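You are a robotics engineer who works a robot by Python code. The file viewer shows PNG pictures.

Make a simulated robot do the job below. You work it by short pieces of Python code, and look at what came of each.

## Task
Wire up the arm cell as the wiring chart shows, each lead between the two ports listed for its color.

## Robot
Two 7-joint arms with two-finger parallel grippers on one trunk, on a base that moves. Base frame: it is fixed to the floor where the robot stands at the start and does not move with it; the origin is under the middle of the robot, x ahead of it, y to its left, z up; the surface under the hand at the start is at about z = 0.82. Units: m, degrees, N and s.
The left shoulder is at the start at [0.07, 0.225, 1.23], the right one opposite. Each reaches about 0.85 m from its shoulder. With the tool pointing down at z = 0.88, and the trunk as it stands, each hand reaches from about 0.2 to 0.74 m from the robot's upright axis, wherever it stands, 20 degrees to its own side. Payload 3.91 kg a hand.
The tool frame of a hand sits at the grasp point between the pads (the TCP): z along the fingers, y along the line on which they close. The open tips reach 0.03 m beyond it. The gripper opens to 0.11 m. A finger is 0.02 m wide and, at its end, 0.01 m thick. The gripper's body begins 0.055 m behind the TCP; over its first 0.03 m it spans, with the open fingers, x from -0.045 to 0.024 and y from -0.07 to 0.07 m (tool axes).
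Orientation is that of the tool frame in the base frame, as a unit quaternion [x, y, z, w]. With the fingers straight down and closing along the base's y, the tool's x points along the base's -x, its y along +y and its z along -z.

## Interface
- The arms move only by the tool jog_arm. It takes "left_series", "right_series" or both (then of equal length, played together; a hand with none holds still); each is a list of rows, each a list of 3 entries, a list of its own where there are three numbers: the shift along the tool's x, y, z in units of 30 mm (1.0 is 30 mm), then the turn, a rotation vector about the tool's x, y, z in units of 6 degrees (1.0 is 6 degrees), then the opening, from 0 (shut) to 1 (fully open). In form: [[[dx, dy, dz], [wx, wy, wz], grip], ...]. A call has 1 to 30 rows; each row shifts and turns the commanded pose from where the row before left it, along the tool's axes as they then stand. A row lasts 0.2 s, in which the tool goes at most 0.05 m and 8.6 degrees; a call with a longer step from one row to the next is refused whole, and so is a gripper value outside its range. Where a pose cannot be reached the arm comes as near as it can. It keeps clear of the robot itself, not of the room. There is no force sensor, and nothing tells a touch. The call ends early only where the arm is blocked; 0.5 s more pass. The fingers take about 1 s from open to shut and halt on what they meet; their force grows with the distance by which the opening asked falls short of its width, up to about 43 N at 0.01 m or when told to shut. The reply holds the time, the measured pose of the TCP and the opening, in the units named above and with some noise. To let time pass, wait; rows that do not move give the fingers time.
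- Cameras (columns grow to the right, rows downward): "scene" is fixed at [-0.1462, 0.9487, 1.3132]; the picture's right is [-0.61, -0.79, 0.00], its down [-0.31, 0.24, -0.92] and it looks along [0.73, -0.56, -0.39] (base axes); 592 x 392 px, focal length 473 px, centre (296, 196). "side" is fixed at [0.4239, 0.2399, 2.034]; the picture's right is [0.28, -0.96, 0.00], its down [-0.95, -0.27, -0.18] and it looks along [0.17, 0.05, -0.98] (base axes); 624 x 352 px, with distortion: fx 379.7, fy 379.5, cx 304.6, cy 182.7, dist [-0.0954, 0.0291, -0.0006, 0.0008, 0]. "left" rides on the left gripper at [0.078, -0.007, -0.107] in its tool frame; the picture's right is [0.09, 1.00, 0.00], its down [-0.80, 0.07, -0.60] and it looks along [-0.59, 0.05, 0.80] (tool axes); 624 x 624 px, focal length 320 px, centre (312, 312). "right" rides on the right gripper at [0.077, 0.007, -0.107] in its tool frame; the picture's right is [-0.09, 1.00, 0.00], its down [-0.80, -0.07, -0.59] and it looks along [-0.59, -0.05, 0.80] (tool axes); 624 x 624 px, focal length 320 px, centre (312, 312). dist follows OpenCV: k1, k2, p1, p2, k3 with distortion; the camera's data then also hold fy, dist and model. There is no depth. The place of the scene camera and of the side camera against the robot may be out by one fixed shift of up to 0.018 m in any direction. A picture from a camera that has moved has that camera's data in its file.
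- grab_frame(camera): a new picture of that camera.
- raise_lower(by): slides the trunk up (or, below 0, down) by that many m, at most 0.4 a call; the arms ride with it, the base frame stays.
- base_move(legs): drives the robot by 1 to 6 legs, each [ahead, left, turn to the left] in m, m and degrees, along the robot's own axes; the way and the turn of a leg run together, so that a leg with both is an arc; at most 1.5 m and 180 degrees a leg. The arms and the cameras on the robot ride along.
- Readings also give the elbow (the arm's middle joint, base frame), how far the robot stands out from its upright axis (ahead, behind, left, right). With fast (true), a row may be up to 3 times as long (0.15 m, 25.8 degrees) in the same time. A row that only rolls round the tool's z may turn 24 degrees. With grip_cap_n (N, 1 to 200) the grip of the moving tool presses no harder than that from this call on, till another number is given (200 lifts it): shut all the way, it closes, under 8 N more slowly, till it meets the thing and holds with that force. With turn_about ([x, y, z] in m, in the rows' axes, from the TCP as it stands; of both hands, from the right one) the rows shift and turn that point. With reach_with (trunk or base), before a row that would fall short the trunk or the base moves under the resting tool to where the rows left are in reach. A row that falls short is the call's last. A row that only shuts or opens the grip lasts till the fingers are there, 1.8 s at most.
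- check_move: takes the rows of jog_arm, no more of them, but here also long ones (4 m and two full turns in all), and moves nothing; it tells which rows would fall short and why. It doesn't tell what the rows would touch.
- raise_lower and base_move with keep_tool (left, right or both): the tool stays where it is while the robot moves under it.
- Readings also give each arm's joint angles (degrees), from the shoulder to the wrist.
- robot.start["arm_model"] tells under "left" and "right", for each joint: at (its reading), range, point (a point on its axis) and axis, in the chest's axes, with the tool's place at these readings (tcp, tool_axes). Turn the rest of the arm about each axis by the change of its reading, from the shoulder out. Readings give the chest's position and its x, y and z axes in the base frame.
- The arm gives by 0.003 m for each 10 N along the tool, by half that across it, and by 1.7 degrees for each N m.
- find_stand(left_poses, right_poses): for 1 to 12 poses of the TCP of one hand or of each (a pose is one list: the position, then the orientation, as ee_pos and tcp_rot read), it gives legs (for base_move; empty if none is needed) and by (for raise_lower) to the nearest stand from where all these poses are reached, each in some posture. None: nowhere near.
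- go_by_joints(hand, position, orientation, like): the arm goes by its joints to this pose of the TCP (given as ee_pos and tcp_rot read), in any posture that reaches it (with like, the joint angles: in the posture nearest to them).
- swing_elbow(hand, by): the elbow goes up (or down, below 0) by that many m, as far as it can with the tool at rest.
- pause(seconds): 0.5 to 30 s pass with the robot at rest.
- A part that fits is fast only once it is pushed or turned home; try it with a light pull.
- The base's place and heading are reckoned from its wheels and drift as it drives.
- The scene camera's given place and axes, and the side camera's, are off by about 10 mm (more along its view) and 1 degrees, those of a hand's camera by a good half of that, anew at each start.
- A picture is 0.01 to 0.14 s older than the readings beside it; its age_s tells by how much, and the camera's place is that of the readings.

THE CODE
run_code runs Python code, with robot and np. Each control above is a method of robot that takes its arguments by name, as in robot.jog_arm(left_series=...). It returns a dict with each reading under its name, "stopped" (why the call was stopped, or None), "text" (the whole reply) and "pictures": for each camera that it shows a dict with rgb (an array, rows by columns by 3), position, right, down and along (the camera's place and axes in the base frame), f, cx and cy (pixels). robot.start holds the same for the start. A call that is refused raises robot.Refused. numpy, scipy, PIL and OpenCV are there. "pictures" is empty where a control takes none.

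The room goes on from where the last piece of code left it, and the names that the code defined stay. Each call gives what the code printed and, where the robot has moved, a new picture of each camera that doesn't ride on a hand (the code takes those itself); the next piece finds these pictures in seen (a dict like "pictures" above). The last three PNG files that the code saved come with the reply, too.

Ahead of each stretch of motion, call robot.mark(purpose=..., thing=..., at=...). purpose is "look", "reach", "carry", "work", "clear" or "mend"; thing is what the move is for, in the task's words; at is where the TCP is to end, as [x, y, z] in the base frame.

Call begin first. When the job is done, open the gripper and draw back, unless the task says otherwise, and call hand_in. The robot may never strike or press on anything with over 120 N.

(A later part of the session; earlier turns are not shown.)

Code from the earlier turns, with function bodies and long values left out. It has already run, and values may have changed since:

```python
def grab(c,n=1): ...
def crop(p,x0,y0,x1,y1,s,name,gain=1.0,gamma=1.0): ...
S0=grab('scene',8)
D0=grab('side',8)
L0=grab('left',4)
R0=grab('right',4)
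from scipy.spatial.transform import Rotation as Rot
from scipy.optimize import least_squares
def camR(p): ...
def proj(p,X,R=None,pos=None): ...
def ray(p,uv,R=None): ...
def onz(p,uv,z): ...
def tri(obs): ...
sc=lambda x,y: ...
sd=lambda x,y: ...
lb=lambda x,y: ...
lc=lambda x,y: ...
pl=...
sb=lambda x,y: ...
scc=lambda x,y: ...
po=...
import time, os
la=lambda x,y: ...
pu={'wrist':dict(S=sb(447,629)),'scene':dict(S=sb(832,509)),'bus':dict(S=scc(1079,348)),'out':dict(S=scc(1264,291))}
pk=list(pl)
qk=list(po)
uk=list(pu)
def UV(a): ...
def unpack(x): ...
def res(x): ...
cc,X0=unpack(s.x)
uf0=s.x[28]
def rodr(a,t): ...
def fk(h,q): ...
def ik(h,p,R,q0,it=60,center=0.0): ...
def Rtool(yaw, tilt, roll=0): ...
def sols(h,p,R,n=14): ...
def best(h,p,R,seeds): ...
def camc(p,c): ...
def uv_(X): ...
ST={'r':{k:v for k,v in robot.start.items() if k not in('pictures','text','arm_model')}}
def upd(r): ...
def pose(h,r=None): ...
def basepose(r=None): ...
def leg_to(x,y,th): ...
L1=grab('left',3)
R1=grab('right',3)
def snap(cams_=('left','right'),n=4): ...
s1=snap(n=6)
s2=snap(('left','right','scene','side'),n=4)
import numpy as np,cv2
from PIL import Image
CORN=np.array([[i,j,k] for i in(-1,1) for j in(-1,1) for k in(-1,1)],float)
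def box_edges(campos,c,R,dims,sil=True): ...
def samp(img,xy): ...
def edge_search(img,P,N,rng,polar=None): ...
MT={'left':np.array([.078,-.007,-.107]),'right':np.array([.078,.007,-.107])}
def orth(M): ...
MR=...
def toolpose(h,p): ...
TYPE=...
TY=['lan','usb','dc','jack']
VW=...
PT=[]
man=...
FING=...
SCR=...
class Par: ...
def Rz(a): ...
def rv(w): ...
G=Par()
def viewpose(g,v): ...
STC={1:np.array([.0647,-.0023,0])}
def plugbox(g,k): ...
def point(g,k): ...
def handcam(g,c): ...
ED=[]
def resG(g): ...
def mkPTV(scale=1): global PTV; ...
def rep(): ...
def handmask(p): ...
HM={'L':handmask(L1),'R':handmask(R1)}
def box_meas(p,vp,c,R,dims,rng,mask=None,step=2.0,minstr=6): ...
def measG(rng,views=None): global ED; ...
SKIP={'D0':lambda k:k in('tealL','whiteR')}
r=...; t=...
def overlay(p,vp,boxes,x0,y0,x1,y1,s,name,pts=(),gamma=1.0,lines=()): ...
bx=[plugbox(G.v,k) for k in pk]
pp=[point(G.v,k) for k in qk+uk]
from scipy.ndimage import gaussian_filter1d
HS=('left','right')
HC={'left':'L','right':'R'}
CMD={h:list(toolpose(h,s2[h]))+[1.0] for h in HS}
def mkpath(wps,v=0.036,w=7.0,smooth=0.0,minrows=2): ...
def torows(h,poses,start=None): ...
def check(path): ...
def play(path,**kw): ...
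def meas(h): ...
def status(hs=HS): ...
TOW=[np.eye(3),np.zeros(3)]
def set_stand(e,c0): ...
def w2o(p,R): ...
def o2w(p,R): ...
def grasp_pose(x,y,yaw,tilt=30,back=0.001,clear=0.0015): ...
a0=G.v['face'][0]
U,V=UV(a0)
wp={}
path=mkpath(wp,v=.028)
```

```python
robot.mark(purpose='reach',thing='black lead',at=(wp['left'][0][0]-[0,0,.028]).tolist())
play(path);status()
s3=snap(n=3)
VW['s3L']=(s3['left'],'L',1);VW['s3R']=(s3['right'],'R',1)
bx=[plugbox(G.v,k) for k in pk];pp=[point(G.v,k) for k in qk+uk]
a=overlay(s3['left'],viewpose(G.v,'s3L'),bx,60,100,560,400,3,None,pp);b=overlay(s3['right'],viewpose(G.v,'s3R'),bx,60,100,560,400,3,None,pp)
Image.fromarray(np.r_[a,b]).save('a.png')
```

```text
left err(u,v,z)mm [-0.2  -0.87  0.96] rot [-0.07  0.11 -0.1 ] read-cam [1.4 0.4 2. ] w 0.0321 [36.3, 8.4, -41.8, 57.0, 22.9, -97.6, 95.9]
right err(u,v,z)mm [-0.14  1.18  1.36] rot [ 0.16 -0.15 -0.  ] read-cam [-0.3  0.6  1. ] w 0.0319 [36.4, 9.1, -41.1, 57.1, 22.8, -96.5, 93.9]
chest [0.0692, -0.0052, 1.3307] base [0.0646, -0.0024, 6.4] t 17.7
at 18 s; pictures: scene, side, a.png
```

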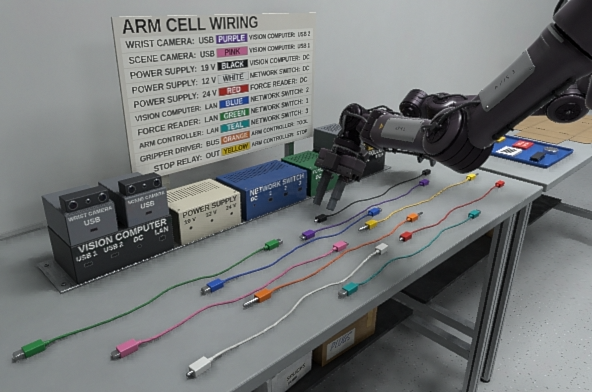

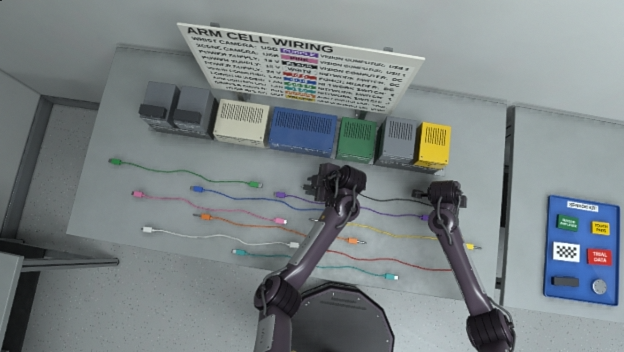

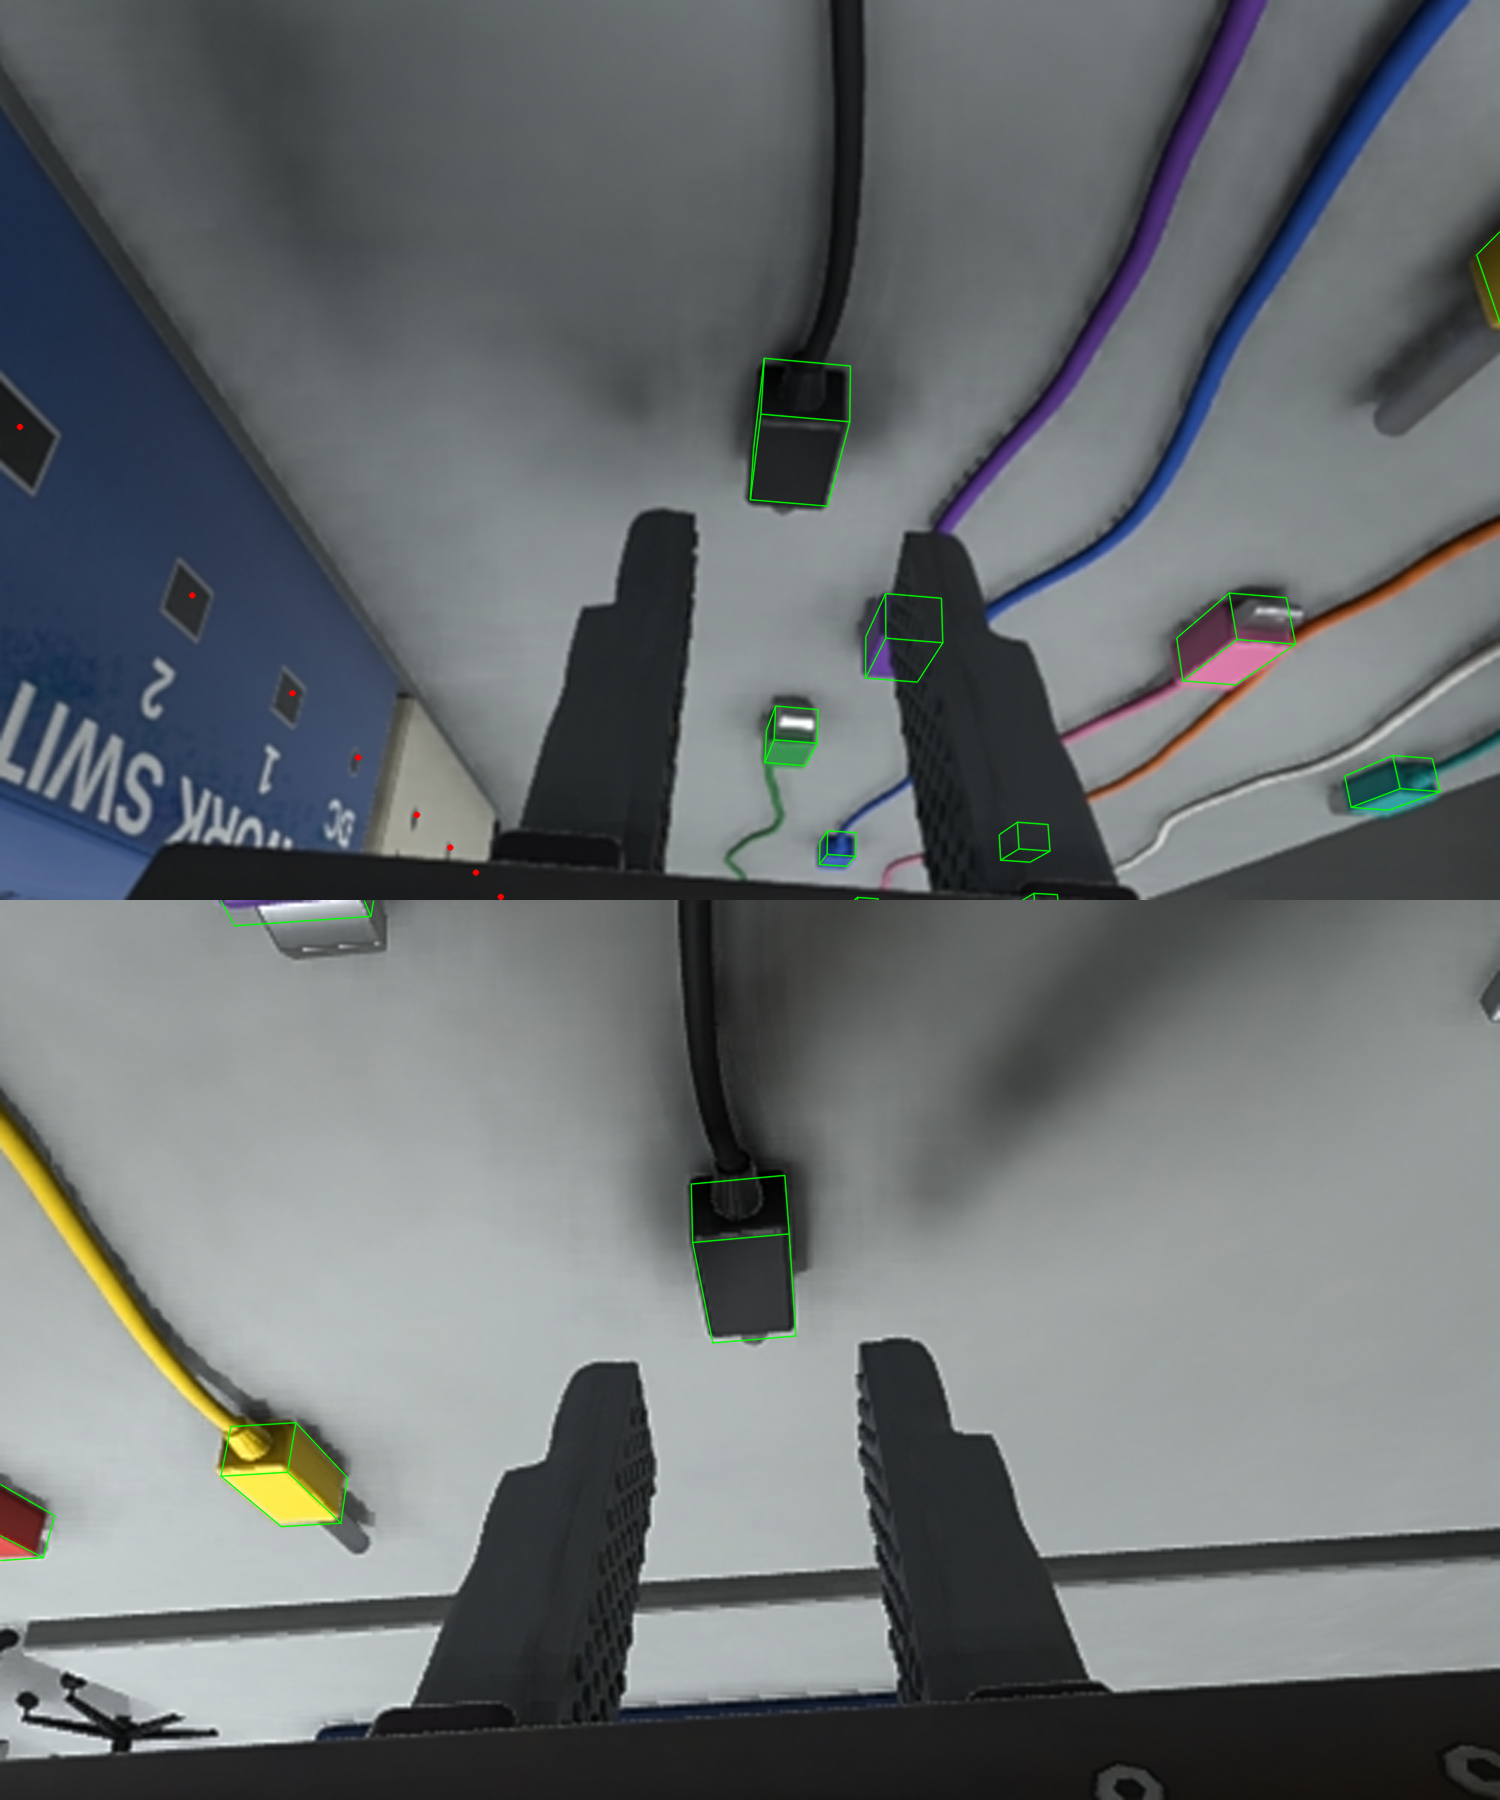

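```python
def gmask(c,w,pad=2):
    hc=handcam(G.v,c);m=np.zeros((624,624),np.uint8)
    for sg in(-1,1):
        for (y1,z0_,z1) in((.0105,.003,.030),(.0165,-.06,.007)):
            X=np.array([[x,sg*(w/2+y),z] for x in(-.01,.01) for y in(0,y1) for z in(z0_,z1)])
            cv2.fillConvexPoly(m,cv2.convexHull(np.round(proj(L0,X,*hc)-.5).astype(np.int32)),1)
    ln={'L':[(0,372),(624,412)],'R':[(0,388),(624,353)]}[c]
    cv2.fillConvexPoly(m,np.array([ln[0],ln[1],(624,624),(0,624)],np.int32),1)
    return cv2.dilate(m,np.ones((2*pad+1,)*2,np.uint8))
VM={'s3L':gmask('L',.032),'s3R':gmask('R',.032)}
def measG(rng,views=None):
    global ED;ED=[]
    for v in views or VW:
        p,c,_=VW[v];vp=viewpose(G.v,v);L_=[];Q=[];N=[]
        for k in pk:
            if v in SKIP and SKIP[v](k):continue
            m=box_meas(p,vp,*plugbox(G.v,k),rng,VM.get(v,HM.get(c)))
            if m is not None and len(m[0])>3: L_.append((k,m[0]));Q.append(m[1]);N.append(m[2])
        if L_: Q=np.concatenate(Q);ED.append((v,(L_,Q,np.concatenate(N),0.5)))
for k,uv in dict(ns2=(187,600),ns1=(288,697),nsdc=(355,761),**{'24':(415,818)}).items(): PT.append(('s3L',k,np.array([60,100])+np.array(uv)/3,.4))
mkPTV(4)
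for v in VW:
    if VW[v][1] in'LR': G.add('e'+v,np.zeros(6),[2e-3]*3+[1e-3]*3)
for rng in(3,2,1.5):
    measG(rng);r=G.solve(resG,it=2,c=1.5);print(len(r),np.median(np.abs(r)))
rep()
for v in VW:
    if 'e'+v in G.v: print(v,(G.v['e'+v]*1e3).round(2),(G.sd['e'+v]*1e3).round(2))
```

```text
2861 0.3804104191554134
2871 0.3268437480396807
2871 0.30818484687851333
camS [-0.0027  0.0022 -0.0146 -0.0076 -0.0025 -0.009 ] [0.0016 0.0017 0.0012 0.002  0.0019 0.0023]
camD [ 0.0016 -0.002   0.0034 -0.0036  0.0076  0.0086] [0.0068 0.0036 0.0014 0.0046 0.0082 0.0022]
camL [ 0.0128 -0.0076 -0.0069 -0.005  -0.0064 -0.0053] [0.001  0.0012 0.001  0.0002 0.0006 0.0007]
camR [ 0.0008 -0.0002 -0.0011  0.0002  0.0008  0.0074] [0.0014 0.0013 0.001  0.0002 0.0006 0.0006]
st1 [-0.0012 -0.0015  0.0009] [0.0008 0.001  0.0013]
z0 [0.8218] [0.001]
face [0.1164 0.7548 0.8617 0.9255] [0.0016 0.0009 0.001  0.0011]
fing [ 0.0098 -0.0093  0.0558  0.0297] [0.0004 0.0005 0.0003 0.0007]
scr [ 0.0238 -0.0639  0.0252  0.0459] [0.0009 0.0009 0.0004 0.0007]
dlan [0.0265 0.0145 0.0121] [0.0001 0.0001 0.0001]
dusb [0.0276 0.0149 0.0122] [0.0002 0.0001 0.0001]
ddc [0.0267 0.0151 0.0119] [0.0001 0.     0.0001]
djack [0.0269 0.0151 0.012 ] [0.0001 0.0001 0.0001]
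L0 [ 0.16 -0.78  0.49 -0.11  0.19 -0.53] [1.26 1.13 0.94 0.61 0.61 0.52]
R0 [ 0.48 -0.25  0.51  0.54 -0.41  0.56] [1.44 1.31 1.06 0.63 0.63 0.54]
L1 [ 0.75 -0.16 -0.82  0.07  1.   -0.57] [1.35 1.19 0.98 0.68 0.72 0.61]
R1 [ 1.4   0.04  0.93 -0.05  0.75  0.15] [1.43 1.26 1.04 0.65 0.67 0.56]
s1L [ 1.6   0.78 -1.25  0.66 -0.3  -0.45] [1.28 1.2  1.06 0.65 0.54 0.53]
s1R [-1.01 -0.46 -1.14 -0.22  0.09 -0.38] [1.8  1.61 1.43 0.71 0.58 0.59]
s2L [-2.46  0.48  1.42 -0.36 -0.85  0.44] [1.2  1.24 1.13 0.59 0.53 0.56]
s2R [ 0.6   0.62 -0.48  0.07 -0.07 -1.13] [1.67 1.37 1.38 0.61 0.61 0.57]
s3L [ 1.08 -0.57 -2.19  0.88 -0.75  0.13] [1.08 1.21 0.96 0.57 0.53 0.62]
s3R [-1.2  -0.51 -0.58  0.2  -0.17  0.77] [1.36 1.26 1.05 0.57 0.53 0.64]
at 18 s; pictures: none, as the robot has not moved
```

```python
def tool_from_cam(c,vp):
    Rh,th=handcam(G.v,c);R=vp[0]@Rh.T;return vp[1]-R@th,R
def cam_from_tool(c,p,R):
    Rh,th=handcam(G.v,c);return R@Rh,p+R@th
def shifted(h,cur,des):
    """command that takes the tool from world pose cur to world pose des"""
    return CMD[h][0]+TOW[0].T@(des[0]-cur[0]),TOW[0].T@des[1]@cur[1].T@TOW[0]@CMD[h][1]
wp={}
for h,k,v in(('left','blackL','s3L'),('right','blackR','s3R')):
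    cur=tool_from_cam(HC[h],viewpose(G.v,v));des=grasp_pose(*G.v[k],clear=.002)
    p,R=shifted(h,cur,des);print(uv_(p-CMD[h][0])*1e3,np.degrees(Rot.from_matrix(R@CMD[h][1].T).as_rotvec()))
    wp[h]=[(p,R)]
path=mkpath(wp,v=.014);play(path);status()
s4=snap(n=3)
def grip(hs,g,**kw):
    for h in hs: CMD[h][2]=g
    return upd(robot.jog_arm(**{h+'_series':[[[0,0,0],[0,0,0],g]] for h in hs},**kw))
r=grip(HS,0.0);status()
s5=snap(n=3)
def pair(s,name,box=(212,190,412,350),sc_=4,gamma=.7):
    x0,y0,x1,y1=box
    a=np.concatenate([overlay(s[h],None,[],x0,y0,x1,y1,sc_,None,gamma=gamma) for h in HS if h in s],1)
    if name:Image.fromarray(a).save(name)
    return a
Image.fromarray(np.r_[pair(s4,None),pair(s5,None)]).save('a.png')
```

```text
[  1.0064   1.5011 -28.1909] [0.1205 0.0419 0.1897]
[ -0.163    0.2617 -29.1914] [-0.1017  0.0923 -0.0556]
left err(u,v,z)mm [ 0.3   0.49 -0.75] rot [-0.29  0.04 -0.3 ] read-cam [0.8 0.3 1. ] w 0.0321 [36.3, 6.1, -40.6, 50.7, 22.4, -92.3, 96.4]
right err(u,v,z)mm [-1.56  0.26 -0.02] rot [ 0.24 -0.03  0.01] read-cam [ 0.6  2.1 -0.6] w 0.0319 [36.1, 6.8, -40.3, 51.1, 22.6, -91.5, 94.7]
chest [0.0694, -0.0049, 1.3307] base [0.0646, -0.0024, 6.4] t 19.2
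left err(u,v,z)mm [-0.42  0.17 -0.37] rot [-0.05 -0.07  0.06] read-cam [ 1.3 -0.1 -0.1] w 0.0146 [36.4, 6.1, -40.9, 50.6, 22.7, -92.5, 96.7]
right err(u,v,z)mm [-1.47 -0.25 -0.14] rot [0.25 0.04 0.01] read-cam [ 0.6  2.1 -0.6] w 0.0148 [36.2, 6.8, -40.2, 51.0, 22.5, -91.5, 94.6]
chest [0.0694, -0.0051, 1.3307] base [0.0646, -0.0024, 6.4] t 20.1
at 20 s; pictures: scene, side, a.png
```

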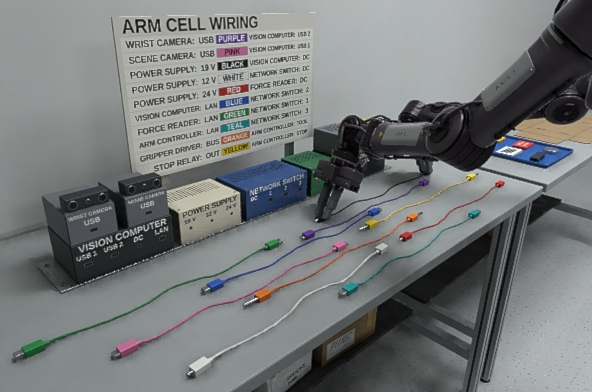

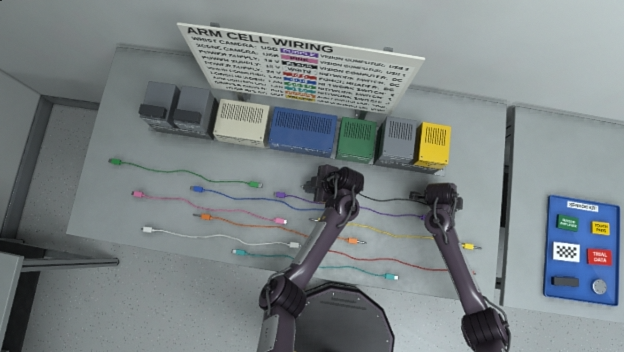

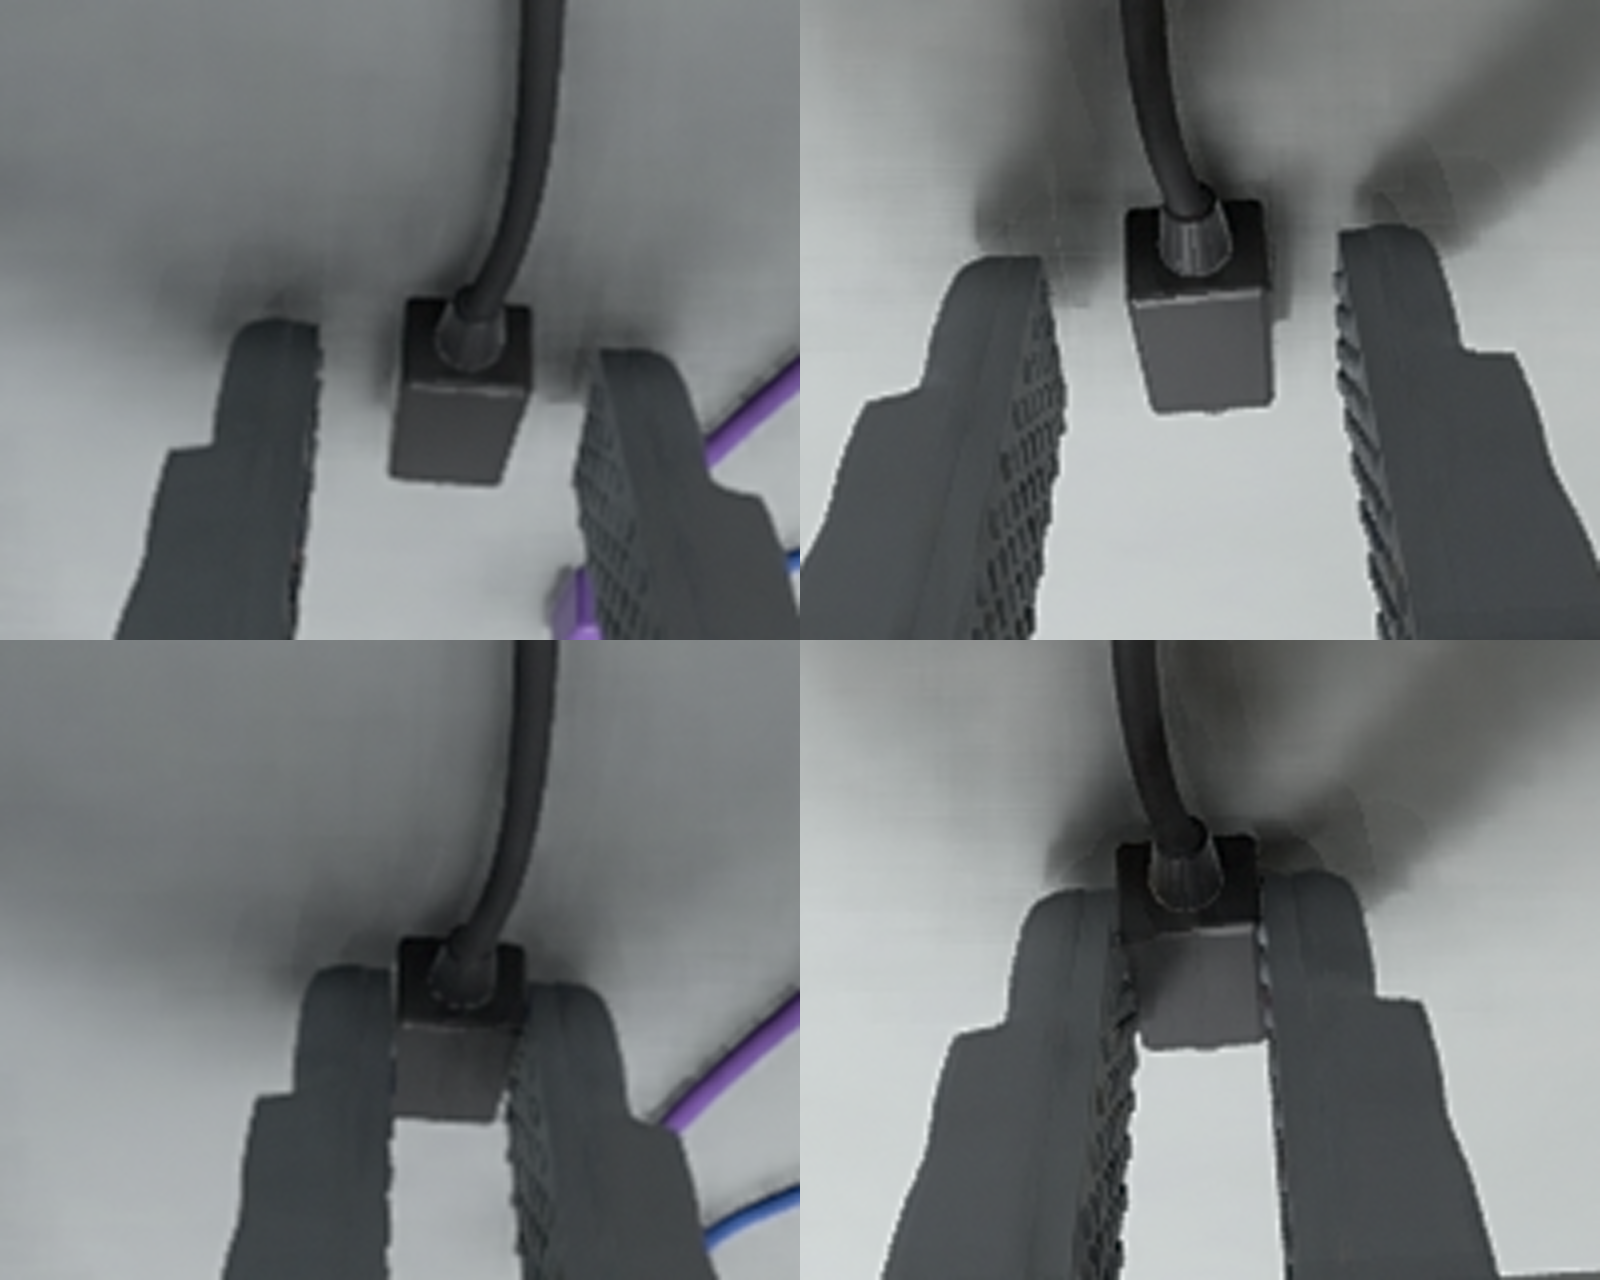

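```python
VW['s4L']=(s4['left'],'L',1);VW['s4R']=(s4['right'],'R',1);VM['s4L']=gmask('L',.032);VM['s4R']=gmask('R',.032)
for v in VW:
    if VW[v][1] in'LR':
        old=G.v.get('e'+v,np.zeros(6));G.add('e'+v,np.zeros(6),[1.5e-3]*3+[.7e-3]*3);G.v['e'+v]=old
for rng in(3,2,1.5):
    measG(rng);r=G.solve(resG,it=2,c=1.5)
rep()
PH={}
for h,k,v in(('left','blackL','s4L'),('right','blackR','s4R')):
    p,R=tool_from_cam(HC[h],viewpose(G.v,v));c,Rp,d=plugbox(G.v,k)
    PH[h]=[(c-p)@R,R.T@Rp];print(h,PH[h][0],Rot.from_matrix((Rtool(0,30)@PH[h][1])).as_euler('xyz',degrees=True),G.v['e'+v]*1e3)
def W(u,v,z): return U*u+V*v+np.array([0,0,z])
NOMC=np.array([-.0011,0,.0305])
def plug_cmd(h,c,yaw,tilt=30,g=None):
    R=Rtool(yaw,tilt);return (*w2o(c-R@NOMC,R),g)
def plug_now(h):
    p,R=o2w(*CMD[h][:2]);return uv_(p+R@NOMC),np.arctan2(-R[1,0],-R[0,0])
wp={}
for h,sg in(('left',1),('right',-1)):
    c,yaw=plug_now(h);vb=-.014
    wp[h]=[plug_cmd(h,W(c[0]-.005,c[1]-sg*.004,c[2]+.03),yaw),
           plug_cmd(h,W(.64,vb+sg*.19,.92),a0+sg*np.radians(55)),
           plug_cmd(h,W(.62,vb+sg*.125,1.005),a0)]
path=mkpath(wp,smooth=.8);print(len(path['left']),check(path))
```

```text
camS [-0.0027  0.0024 -0.0144 -0.0082 -0.002  -0.01  ] [0.0016 0.0016 0.0011 0.0017 0.0018 0.0019]
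camD [ 0.0017 -0.0018  0.0038 -0.0039  0.0075  0.0081] [0.0068 0.0035 0.0012 0.0046 0.0082 0.0019]
camL [ 0.0136 -0.0083 -0.0073 -0.0049 -0.0063 -0.0053] [0.0007 0.001  0.0008 0.0002 0.0006 0.0005]
camR [ 0.0011 -0.0007 -0.0008  0.0003  0.0008  0.0074] [0.0011 0.0011 0.0008 0.0002 0.0006 0.0005]
st1 [-0.001  -0.0019  0.0008] [0.0006 0.0007 0.0009]
z0 [0.8212] [0.0008]
face [0.1164 0.7554 0.8612 0.925 ] [0.0014 0.0007 0.0008 0.001 ]
fing [ 0.0098 -0.0093  0.0558  0.0297] [0.0004 0.0005 0.0003 0.0007]
scr [ 0.024  -0.064   0.0251  0.0457] [0.0008 0.0008 0.0003 0.0006]
dlan [0.0268 0.0147 0.0119] [0.0001 0.0001 0.0001]
dusb [0.0266 0.0149 0.0123] [0.0001 0.     0.0001]
ddc [0.0267 0.0151 0.0119] [0.0001 0.     0.0001]
djack [0.027 0.015 0.012] [0.0001 0.0001 0.0001]
left [0.0005 0.0007 0.0315] [-0.0201 -0.2096  0.225 ] [ 0.8499 -0.911  -0.4543  0.6133  0.8351 -0.6206]
right [0.0001 0.0008 0.0314] [ 0.0218 -0.1798 -0.0964] [ 0.5492  0.7525  0.4943  0.631   0.8986 -0.1084]
16 every row is in reach
at 20 s; pictures: scene, side
```

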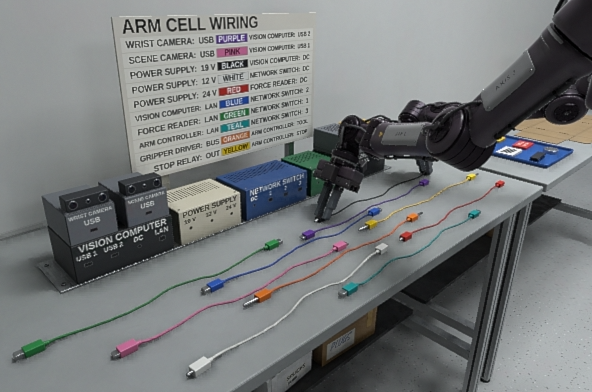

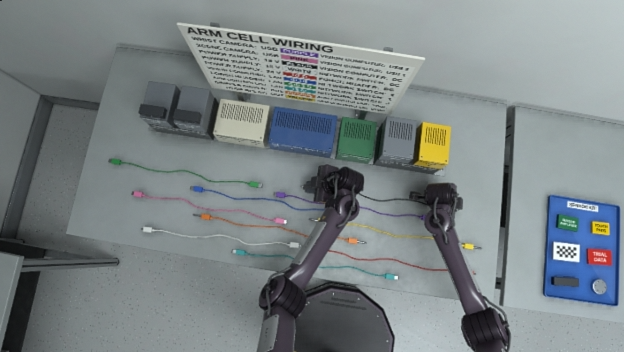

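```python
robot.mark(purpose='carry',thing='black lead',at=wp['left'][-1][0].tolist())
play(path);status()
s6=snap(n=3)
pair(s6,'a.png',(0,0,624,420),1.5,1.0)
pair(s6,'b.png')
```

```text
left err(u,v,z)mm [-0.47  0.55 -1.21] rot [ 0.03 -0.12  0.12] read-cam [ 0.1 -0.9 -0.6] w 0.0146 [10.9, 6.4, -17.9, 111.1, -10.4, -90.7, 29.4]
right err(u,v,z)mm [-0.96 -1.04  0.84] rot [ 0.03  0.13 -0.18] read-cam [-1.1  1.8  1. ] w 0.0146 [10.8, 6.1, -17.3, 111.2, -9.6, -90.9, 28.0]
chest [0.0689, -0.0048, 1.3304] base [0.0646, -0.0024, 6.4] t 23.7
at 24 s; pictures: scene, side, a.png, b.png
```

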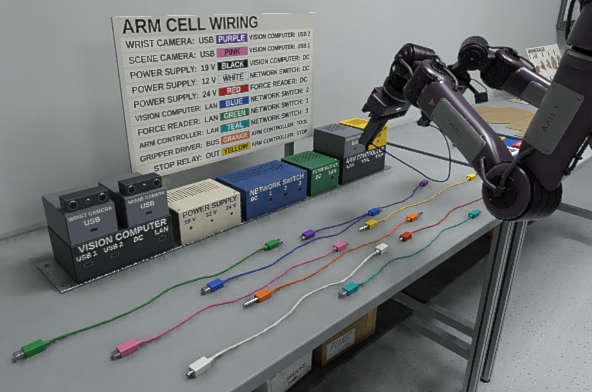

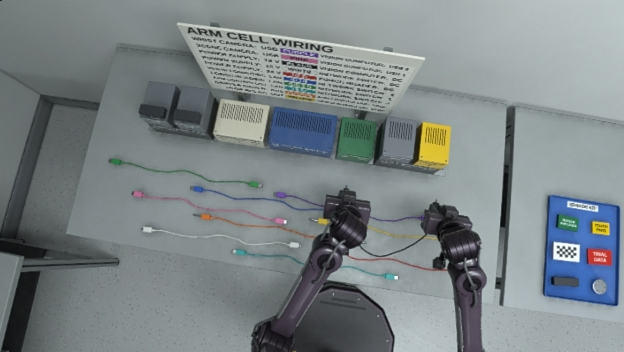

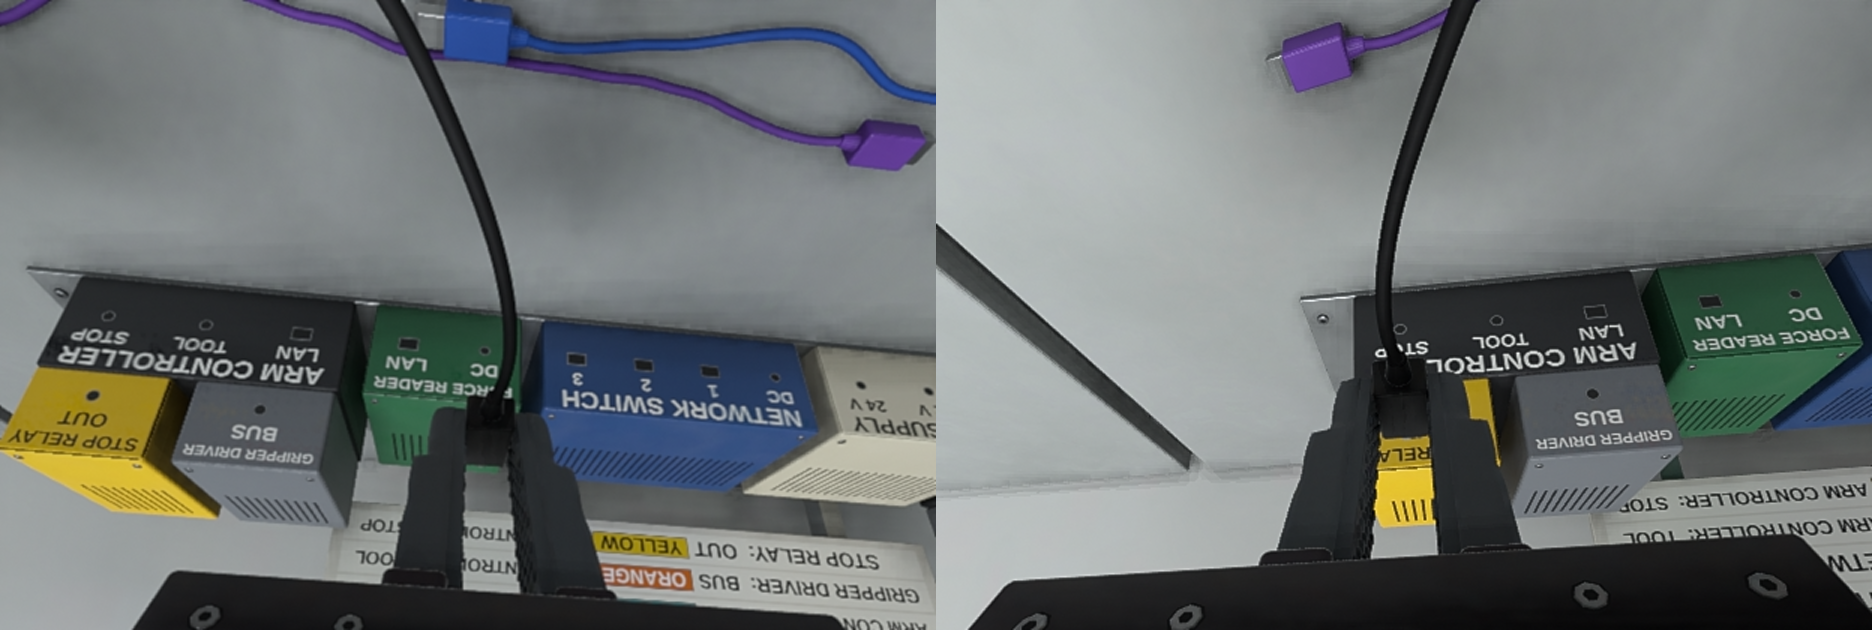

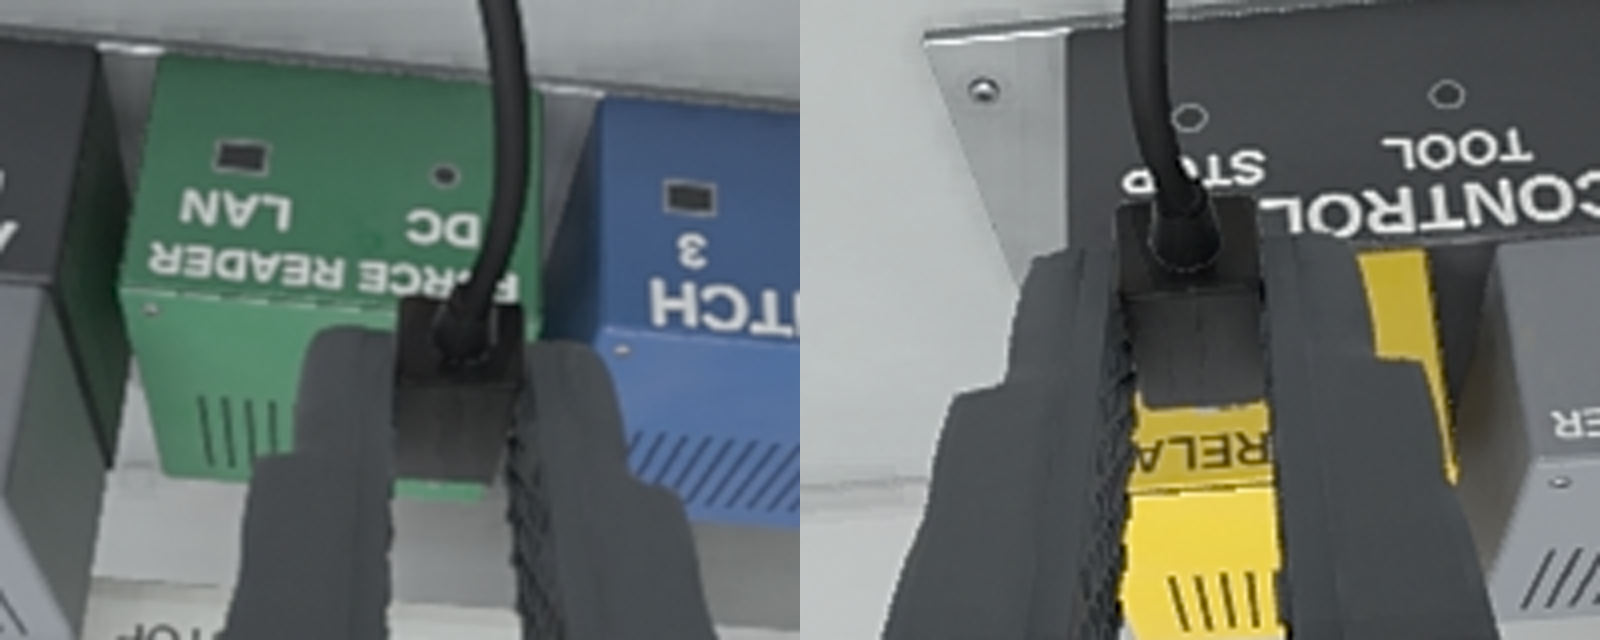

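```python
def addview(name,p,c,st,w):
    VW[name]=(p,c,st);G.add('e'+name,np.zeros(6),[1.5e-3]*3+[.7e-3]*3);VM[name]=gmask(c,w)
addview('s6L',s6['left'],'L',1,.015);addview('s6R',s6['right'],'R',1,.015)
MOVED={'blackL','blackR'}
for v in('s6L','s6R'): SKIP[v]=lambda k,m=frozenset(MOVED):k in m
def rect(p,vp,v0,v1,z0_,z1,res=.00025,du=0):
    a,uf=G.v['face'][:2];U_,V_=UV(a)
    vs=np.arange(v1,v0,-res)-res/2;zs=np.arange(z1,z0_,-res)-res/2
    X=U_*(uf+du)+vs[None,:,None]*V_+zs[:,None,None]*np.array([0,0,1.])
    xy=proj(p,X,*vp).astype(np.float32)-.5
    return cv2.remap(p['avg'].astype(np.float32),xy[...,0],xy[...,1],cv2.INTER_CUBIC)
def sv(a,name,gamma=1.): Image.fromarray((255*(np.clip(a,0,255)/255)**gamma).astype(np.uint8)).save(name)
a=rect(s6['left'],viewpose(G.v,'s6L'),-.19,.47,.81,.97,.0004);b=rect(s6['right'],viewpose(G.v,'s6R'),-.19,.47,.81,.97,.0004)
c=rect(s3['left'],viewpose(G.v,'s3L'),-.19,.47,.81,.92,.0004)
sv(np.r_[a,b,c],'a.png',.7)
```

```text
at 24 s; pictures: a.png
```

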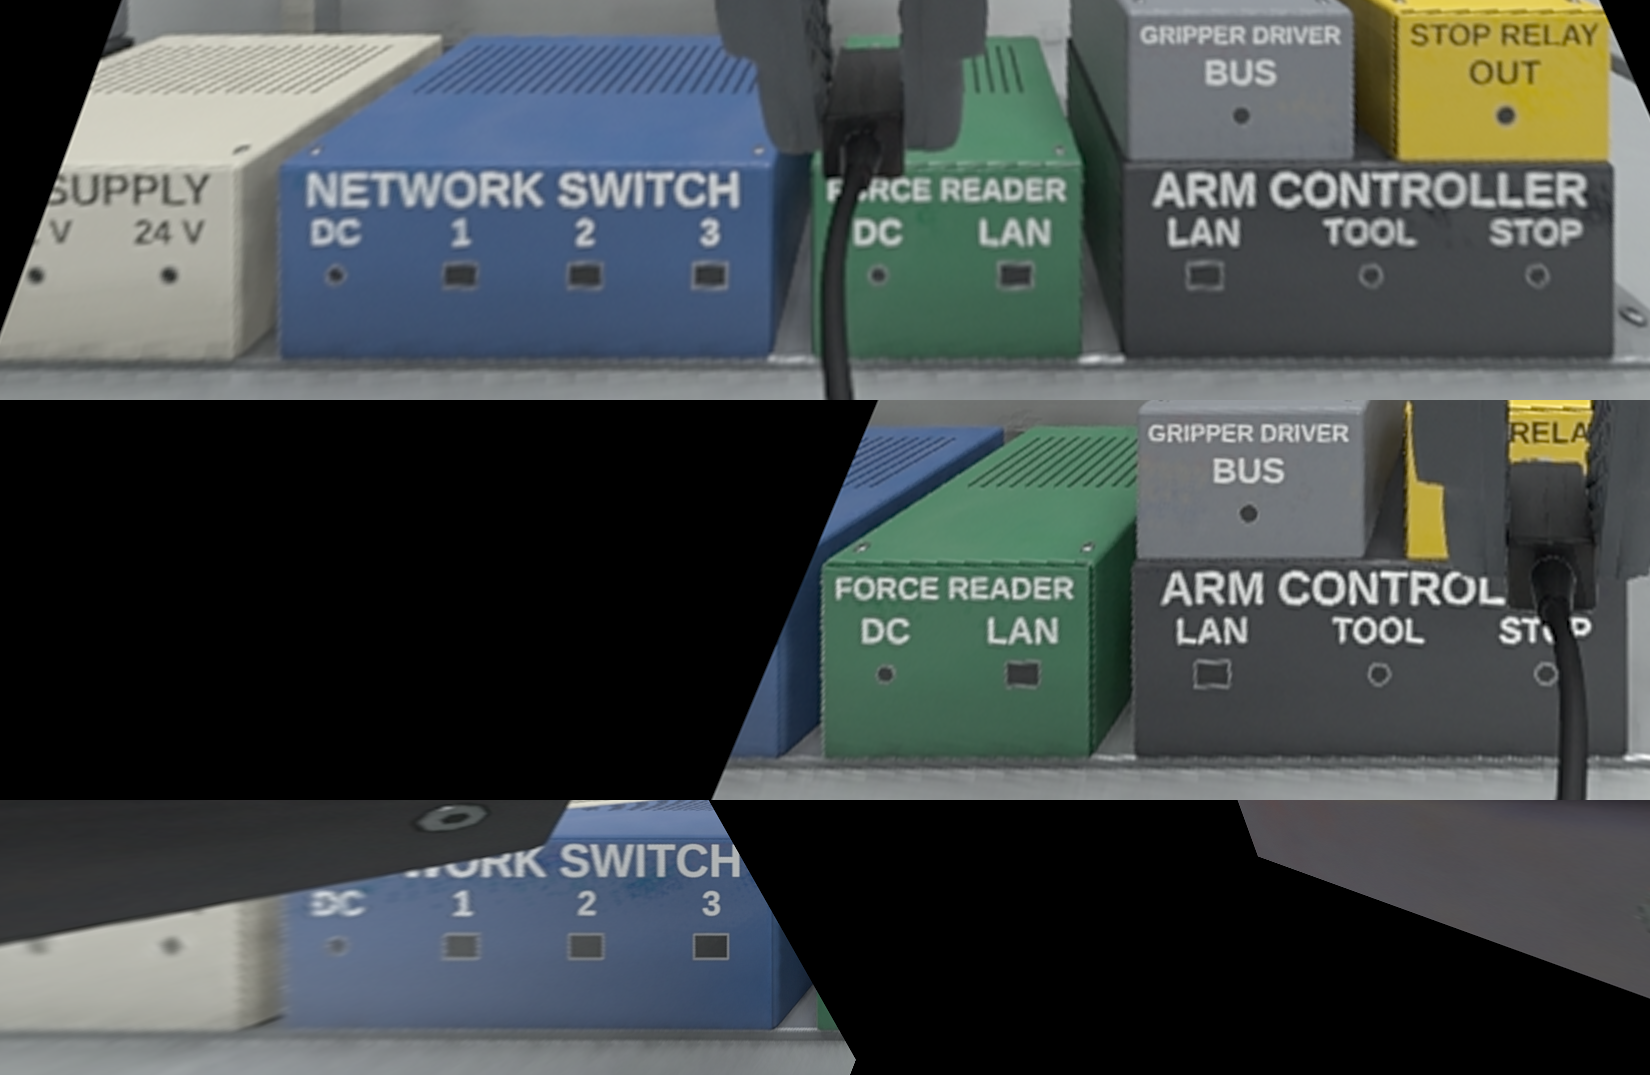

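```python
from scipy.special import ndtr
PTYPE={k:('usb' if k in('usb1','usb2','wrist','scene') else 'lan' if k in('vclan','ns1','ns2','ns3','frlan','aclan') else 'jack' if k in('tool','stop','bus','out') else 'dc') for k in qk+uk}
PSZ={'lan':[.0064,.0046],'usb':[.0066,.0029],'dc':[.0031,.0031],'jack':[.0036,.0036]};RIM=.0008
def port_fit(p,vp,k,search=.003,mask=None,free=False,X0_=None):
    a=G.v['face'][0];U_,V_=UV(a);X=point(G.v,k) if X0_ is None else X0_;t=PTYPE[k];hv,hz=PSZ[t];Z=np.array([0,0,1.])
    if (X-vp[1])@vp[0][:,2]<.04:return None
    mv,mz=hv+.003+search,min(hz+.002+search,.0105)
    cs=proj(p,np.array([X+V_*i*mv+Z*j*mz for i in(-1,1) for j in(-1,1)]),*vp);H,W_=p['avg'].shape[:2]
    c0=proj(p,X,*vp)
    if not(6<c0[0]<W_-6 and 6<c0[1]<H-6):return None
    x0,y0=np.maximum(np.floor(cs.min(0)),0).astype(int);x1,y1=np.minimum(np.ceil(cs.max(0)),[W_,H]).astype(int)
    gx,gy=np.meshgrid(np.arange(x0,x1)+.5,np.arange(y0,y1)+.5);px=np.stack([gx,gy],-1).reshape(-1,2)
    def tf(px):
        d=ray(p,px,vp[0]);Q=vp[1]+d*(((X-vp[1])@U_)/(d@U_))[:,None]-X;return np.stack([Q@V_,Q[:,2]],1)
    q=tf(px);J=np.stack([tf(c0[None]+[1,0])[0],tf(c0[None]+[0,1])[0]],1)   # m per px
    I=p['avg'][y0:y1,x0:x1].reshape(-1,3);ok=(np.abs(q[:,0])<mv)&(np.abs(q[:,1])<mz)
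    if mask is not None: ok&=mask[y0:y1,x0:x1].ravel()==0
    q=q[ok];I=I[ok]
    if len(q)<25:return None
    sv_,sz_=np.linalg.norm(J[0]),np.linalg.norm(J[1])
    def design(c,hv,hz,sg,q):
        e=q-c
        if t in('lan','usb'):
            f=lambda m:ndtr((hv+m-np.abs(e[:,0]))/(sv_*sg))*ndtr((hz+m-np.abs(e[:,1]))/(sz_*sg))
        else:
            r=np.linalg.norm(e,axis=1)+1e-9;s=np.linalg.norm((e/r[:,None])@J,axis=1)+1e-9;f=lambda m:ndtr((hv+m-r)/(s*sg))
        i=f(0);return np.stack([np.ones(len(e)),e[:,0]*50,e[:,1]*50,i,f(RIM)-i],1)
    def fit(c,hv=hv,hz=hz,sg=.65,w=None,sel=slice(None)):
        A=design(c,hv,hz,sg,q[sel]);w=np.ones(len(A)) if w is None else w
        co=np.linalg.solve((A*w[:,None]).T@A+1e-6*np.eye(5),(A*w[:,None]).T@I[sel]);return I[sel]-A@co,co
    st=max(.0006,.8*min(sv_,sz_));bst=None
    for dv in np.arange(-search,search+1e-9,st):
        for dz in np.arange(-search,search+1e-9,st):
            r,co=fit(np.array([dv,dz]));e=np.sum(np.log1p((r**2).sum(1)/200))
            if (co[4]-co[3]).sum()<0: e*=1.5
            if bst is None or e<bst[0]:bst=(e,np.array([dv,dz]))
    c=bst[1];sel=(np.abs(q[:,0]-c[0])<hv+.003+sv_)&(np.abs(q[:,1]-c[1])<hz+.0025+sz_)
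    if sel.sum()<20:return None
    w=np.ones(sel.sum());x=np.r_[c*1e3,hv*1e3,hz*1e3] if free else c*1e3
    F=(lambda x:fit(x[:2]/1e3,x[2]/1e3,x[3]/1e3,w=w,sel=sel)) if free else (lambda x:fit(x/1e3,w=w,sel=sel))
    for _ in range(3):
        s_=least_squares(lambda x:(F(x)[0]*np.sqrt(w)[:,None]).ravel(),x,diff_step=None,x_scale=1,max_nfev=8);x=s_.x
        r,co=F(x);rn=np.linalg.norm(r,axis=1);w=1/(1+(rn/(3*np.median(rn)+6))**2)
    c=x[:2]/1e3;tot=I[sel]-I[sel].mean(0);qual=1-np.sum(r**2)/np.sum(tot**2)
    cover=sel.sum()*abs(np.linalg.det(J))/(4*(hv+.003+sv_)*(hz+.0025+sz_))
    return dict(uv=proj(p,X+V_*c[0]+Z*c[1],*vp),d=c*1e3,q=qual,res=(sv_*1e3,sz_*1e3),size=x[2:],cover=cover)
t=time.time()
for v in('s6L','s6R','s3L','s4L','s1L','s2L'):
    p,c,_=VW[v];vp=viewpose(G.v,v)
    for k in qk+uk:
        o=port_fit(p,vp,k,.004,VM.get(v,HM[c]),free=True)
        if o and max(o['res'])<2.2: print(v,k,o['d'].round(2),round(o['q'],2),np.round(o['res'],2),o['size'].round(2),round(o['cover'],2))
print(time.time()-t)
```

```text
s6L 24 [ 1.07 -1.36] 0.99 [1.27 1.38] [2.72 3.1 ] 0.99
s6L nsdc [ 0.62 -1.29] 0.95 [1.22 1.37] [2.92 3.1 ] 0.99
s6L ns1 [ 0.91 -1.36] 0.96 [1.18 1.36] [6.33 4.19] 0.99
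s6L ns2 [ 0.84 -1.37] 0.96 [1.14 1.35] [6.35 4.28] 1.0
s6L ns3 [ 1.05 -1.38] 0.96 [1.11 1.34] [6.23 4.35] 1.0
s6L frdc [ 0.56 -1.32] 0.96 [1.08 1.33] [2.99 3.1 ] 1.03
s6L frlan [ 0.52 -1.33] 0.93 [1.07 1.32] [6.35 4.37] 0.99
s6L aclan [ 0.88 -1.41] 0.89 [1.06 1.31] [6.36 4.44] 0.99
s6L tool [-0.21 -1.47] 0.96 [1.06 1.29] [3.52 3.6 ] 0.99
s6L stop [ 0.16 -1.47] 0.96 [1.07 1.28] [3.44 3.6 ] 1.0
s6L bus [-0.08 -1.33] 0.99 [0.98 1.11] [3.41 3.6 ] 1.01
s6L out [-0.19 -1.29] 0.98 [0.98 1.09] [3.77 3.6 ] 0.98
s6R frdc [-2.26 -0.97] 0.87 [1.02 1.25] [3.02 3.1 ] 0.99
s6R frlan [-2.32 -0.86] 0.87 [1.01 1.26] [6.44 4.44] 0.99
s6R aclan [-2.04 -0.87] 0.79 [1.01 1.27] [6.41 4.5 ] 1.0
s6R tool [-3.44 -0.9 ] 0.88 [1.02 1.29] [3.47 3.6 ] 0.97
s6R stop [-3.31 -0.81] 0.85 [1.04 1.3 ] [3.64 3.6 ] 1.0
s6R bus [-3.   -0.53] 0.97 [0.93 1.09] [3.62 3.6 ] 0.98
s6R out [-3.28  2.69] 0.96 [0.96 1.11] [4.32 3.6 ] 0.45
s3L ns1 [0.51 0.22] 0.97 [1.54 0.8 ] [6.39 4.47] 1.0
s3L ns2 [0.4  0.19] 0.98 [0.94 0.64] [6.4  4.47] 1.01
s3L ns3 [0.63 0.17] 0.98 [0.49 0.47] [6.41 4.47] 1.0
s4L nsdc [-0.8  10.15] 0.77 [2.19 0.8 ] [17.06  3.1 ] 0.34
s4L ns1 [0.13 0.41] 0.98 [1.45 0.65] [6.38 4.48] 0.75
s4L ns2 [0.07 0.42] 0.98 [0.86 0.51] [6.37 4.46] 1.01
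s4L ns3 [0.36 0.44] 0.98 [0.43 0.36] [6.43 4.5 ] 1.02
s1L ns2 [0.33 0.01] 0.97 [1.32 1.39] [6.4 4.3] 0.9
s1L ns3 [0.61 0.12] 0.97 [0.91 1.2 ] [6.36 4.33] 1.0
s1L frdc [0.13 0.34] 0.97 [0.51 0.95] [3.07 3.1 ] 1.0
s1L frlan [0.16 0.43] 0.94 [0.31 0.74] [6.4  4.39] 0.78
s2L ns1 [ 1.84 -0.06] 0.96 [1.67 1.81] [7.75 4.47] 0.43
s2L ns2 [ 0.38 -0.61] 0.95 [1.08 1.54] [6.41 4.37] 1.01
s2L ns3 [ 0.55 -0.77] 0.96 [0.63 1.28] [6.4  4.31] 0.98
2.6171822547912598
at 24 s; pictures: none, as the robot has not moved
```

```python
PSZ.update(lan=[.0064,.00447],dc=[.0031,.0031],jack=[.0036,.0036])
def add_ports(v,search=.004,skip=(),show=True,qmin=.75):
    global PT
    p,c,_=VW[v];vp=viewpose(G.v,v);got=[]
    for k in qk+uk:
        if k in skip:continue
        o=port_fit(p,vp,k,search,VM.get(v,HM.get(c)))
        if o and max(o['res'])<2.6 and o['q']>qmin and o['cover']>.88:
            PT=[t for t in PT if not(t[0]==v and t[1]==k)]+[(v,k,o['uv'],.15)];got.append(k)
            if show: print('  ',v,k,o['d'].round(2),round(o['q'],2))
    return got
for v in('s6L','s6R','s3L','s4L','s1L','s2L','L0','L1'): print(v,add_ports(v,show=False))
mkPTV(4)
for rng in(3,2,1.5):
    measG(rng);r=G.solve(resG,it=2,c=1.5)
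rep()
for v in VW:
    if 'e'+v in G.v: print(v,(G.v['e'+v]*1e3).round(2))
def portres(vs=None):
    for v in vs or PTV:
        ks,uv,sg=PTV[v];e=proj(VW[v][0],np.array([point(G.v,k) for k in ks]),*viewpose(G.v,v))-uv
        s_=' '.join('%s(%.2f,%.2f)'%(k,*x) for k,x in zip(ks,e) if k not in pl)
        if s_:print(v,s_)
portres(['s6L','s6R','s3L','s4L','s1L','s2L'])
```

```text
s6L ['24', 'nsdc', 'ns1', 'ns2', 'ns3', 'frdc', 'frlan', 'aclan', 'tool', 'stop', 'bus', 'out']
s6R ['frdc', 'frlan', 'aclan', 'tool', 'stop', 'bus']
s3L ['nsdc', 'ns1', 'ns2', 'ns3']
s4L ['ns2', 'ns3']
s1L ['ns2', 'ns3', 'frdc']
s2L ['ns2', 'ns3']
L0 ['12', 'nsdc', 'ns1', 'ns2']
L1 ['wrist']
camS [-0.002   0.0027 -0.0139 -0.0086 -0.0015 -0.0108] [0.0013 0.0014 0.001  0.0016 0.0016 0.0017]
camD [ 0.0018 -0.0027  0.0041 -0.003   0.0075  0.0076] [0.0068 0.0035 0.0011 0.0045 0.0082 0.0018]
camL [ 0.0124 -0.0085 -0.0072 -0.0049 -0.0065 -0.0056] [0.0007 0.0009 0.0007 0.0002 0.0005 0.0004]
camR [ 0.0009  0.0003 -0.0007  0.0002  0.0009  0.0072] [0.001  0.001  0.0008 0.0001 0.0006 0.0004]
st1 [-0.0012 -0.0015  0.0009] [0.0005 0.0006 0.0008]
z0 [0.8212] [0.0007]
face [0.1159 0.7554 0.8615 0.9254] [0.0011 0.0005 0.0007 0.0007]
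fing [ 0.0098 -0.0093  0.0559  0.0297] [0.0004 0.0005 0.0002 0.0006]
scr [ 0.0236 -0.0639  0.0253  0.0462] [0.0008 0.0008 0.0003 0.0006]
dlan [0.027  0.0149 0.012 ] [0.0001 0.0001 0.0001]
dusb [0.0266 0.0149 0.0123] [0.0001 0.     0.0001]
ddc [0.0268 0.0151 0.0119] [0.0001 0.     0.0001]
djack [0.027  0.0151 0.012 ] [0.0001 0.0001 0.0001]
L0 [ 0.01  0.51  1.4  -0.05  0.02 -0.41]
R0 [ 0.69 -0.71  0.63  0.34 -0.67  0.85]
L1 [ 0.37  0.92  0.09  0.23  0.73 -0.55]
R1 [ 1.01 -0.66  1.03 -0.15  0.28  0.36]
s1L [ 1.35  2.74 -1.   -0.06 -0.47 -0.07]
s1R [-0.73 -0.65 -1.29 -0.42 -0.05  0.  ]
s2L [-1.17 -0.1   0.03 -0.44 -0.42  0.32]
s2R [ 0.28  0.31 -0.55  0.08 -0.28 -0.98]
s3L [ 1.82 -0.92 -1.79  0.61 -1.1   0.15]
s3R [-1.1  -0.27 -0.78  0.09 -0.51  0.92]
s4L [ 1.58 -0.38  0.19  0.41  0.67 -0.54]
s4R [0.73 0.77 0.23 0.6  0.96 0.1 ]
s6L [-3.41 -3.31 -0.94  0.2   0.12 -1.05]
s6R [-0.57  2.13  0.88  0.65  0.42  0.45]
s6L 24(-0.01,0.05) nsdc(0.03,0.00) ns1(-0.01,0.05) ns2(-0.07,0.04) ns3(-0.07,0.04) frdc(0.03,-0.00) frlan(-0.02,-0.00) aclan(-0.01,0.04) tool(-0.05,0.08) stop(0.04,0.09) bus(-0.03,0.08) out(0.01,-0.01)
s6R frdc(0.04,0.10) frlan(0.02,0.00) aclan(0.00,-0.01) tool(0.04,-0.01) stop(-0.06,-0.10) bus(0.02,-0.12)
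s3L 24(-0.18,0.35) nsdc(0.09,-0.11) ns1(0.02,-0.05) ns2(0.01,-0.01) ns3(-0.05,-0.00)
s4L ns2(0.06,0.00) ns3(0.06,-0.06)
s1L nsdc(-0.52,0.22) 24(-0.01,0.02) ns2(0.00,0.09) ns3(0.00,-0.01) frdc(0.14,-0.14)
s2L 24(0.02,0.17) ns2(-0.03,0.01) ns3(-0.08,0.09)
at 24 s; pictures: none, as the robot has not moved
```

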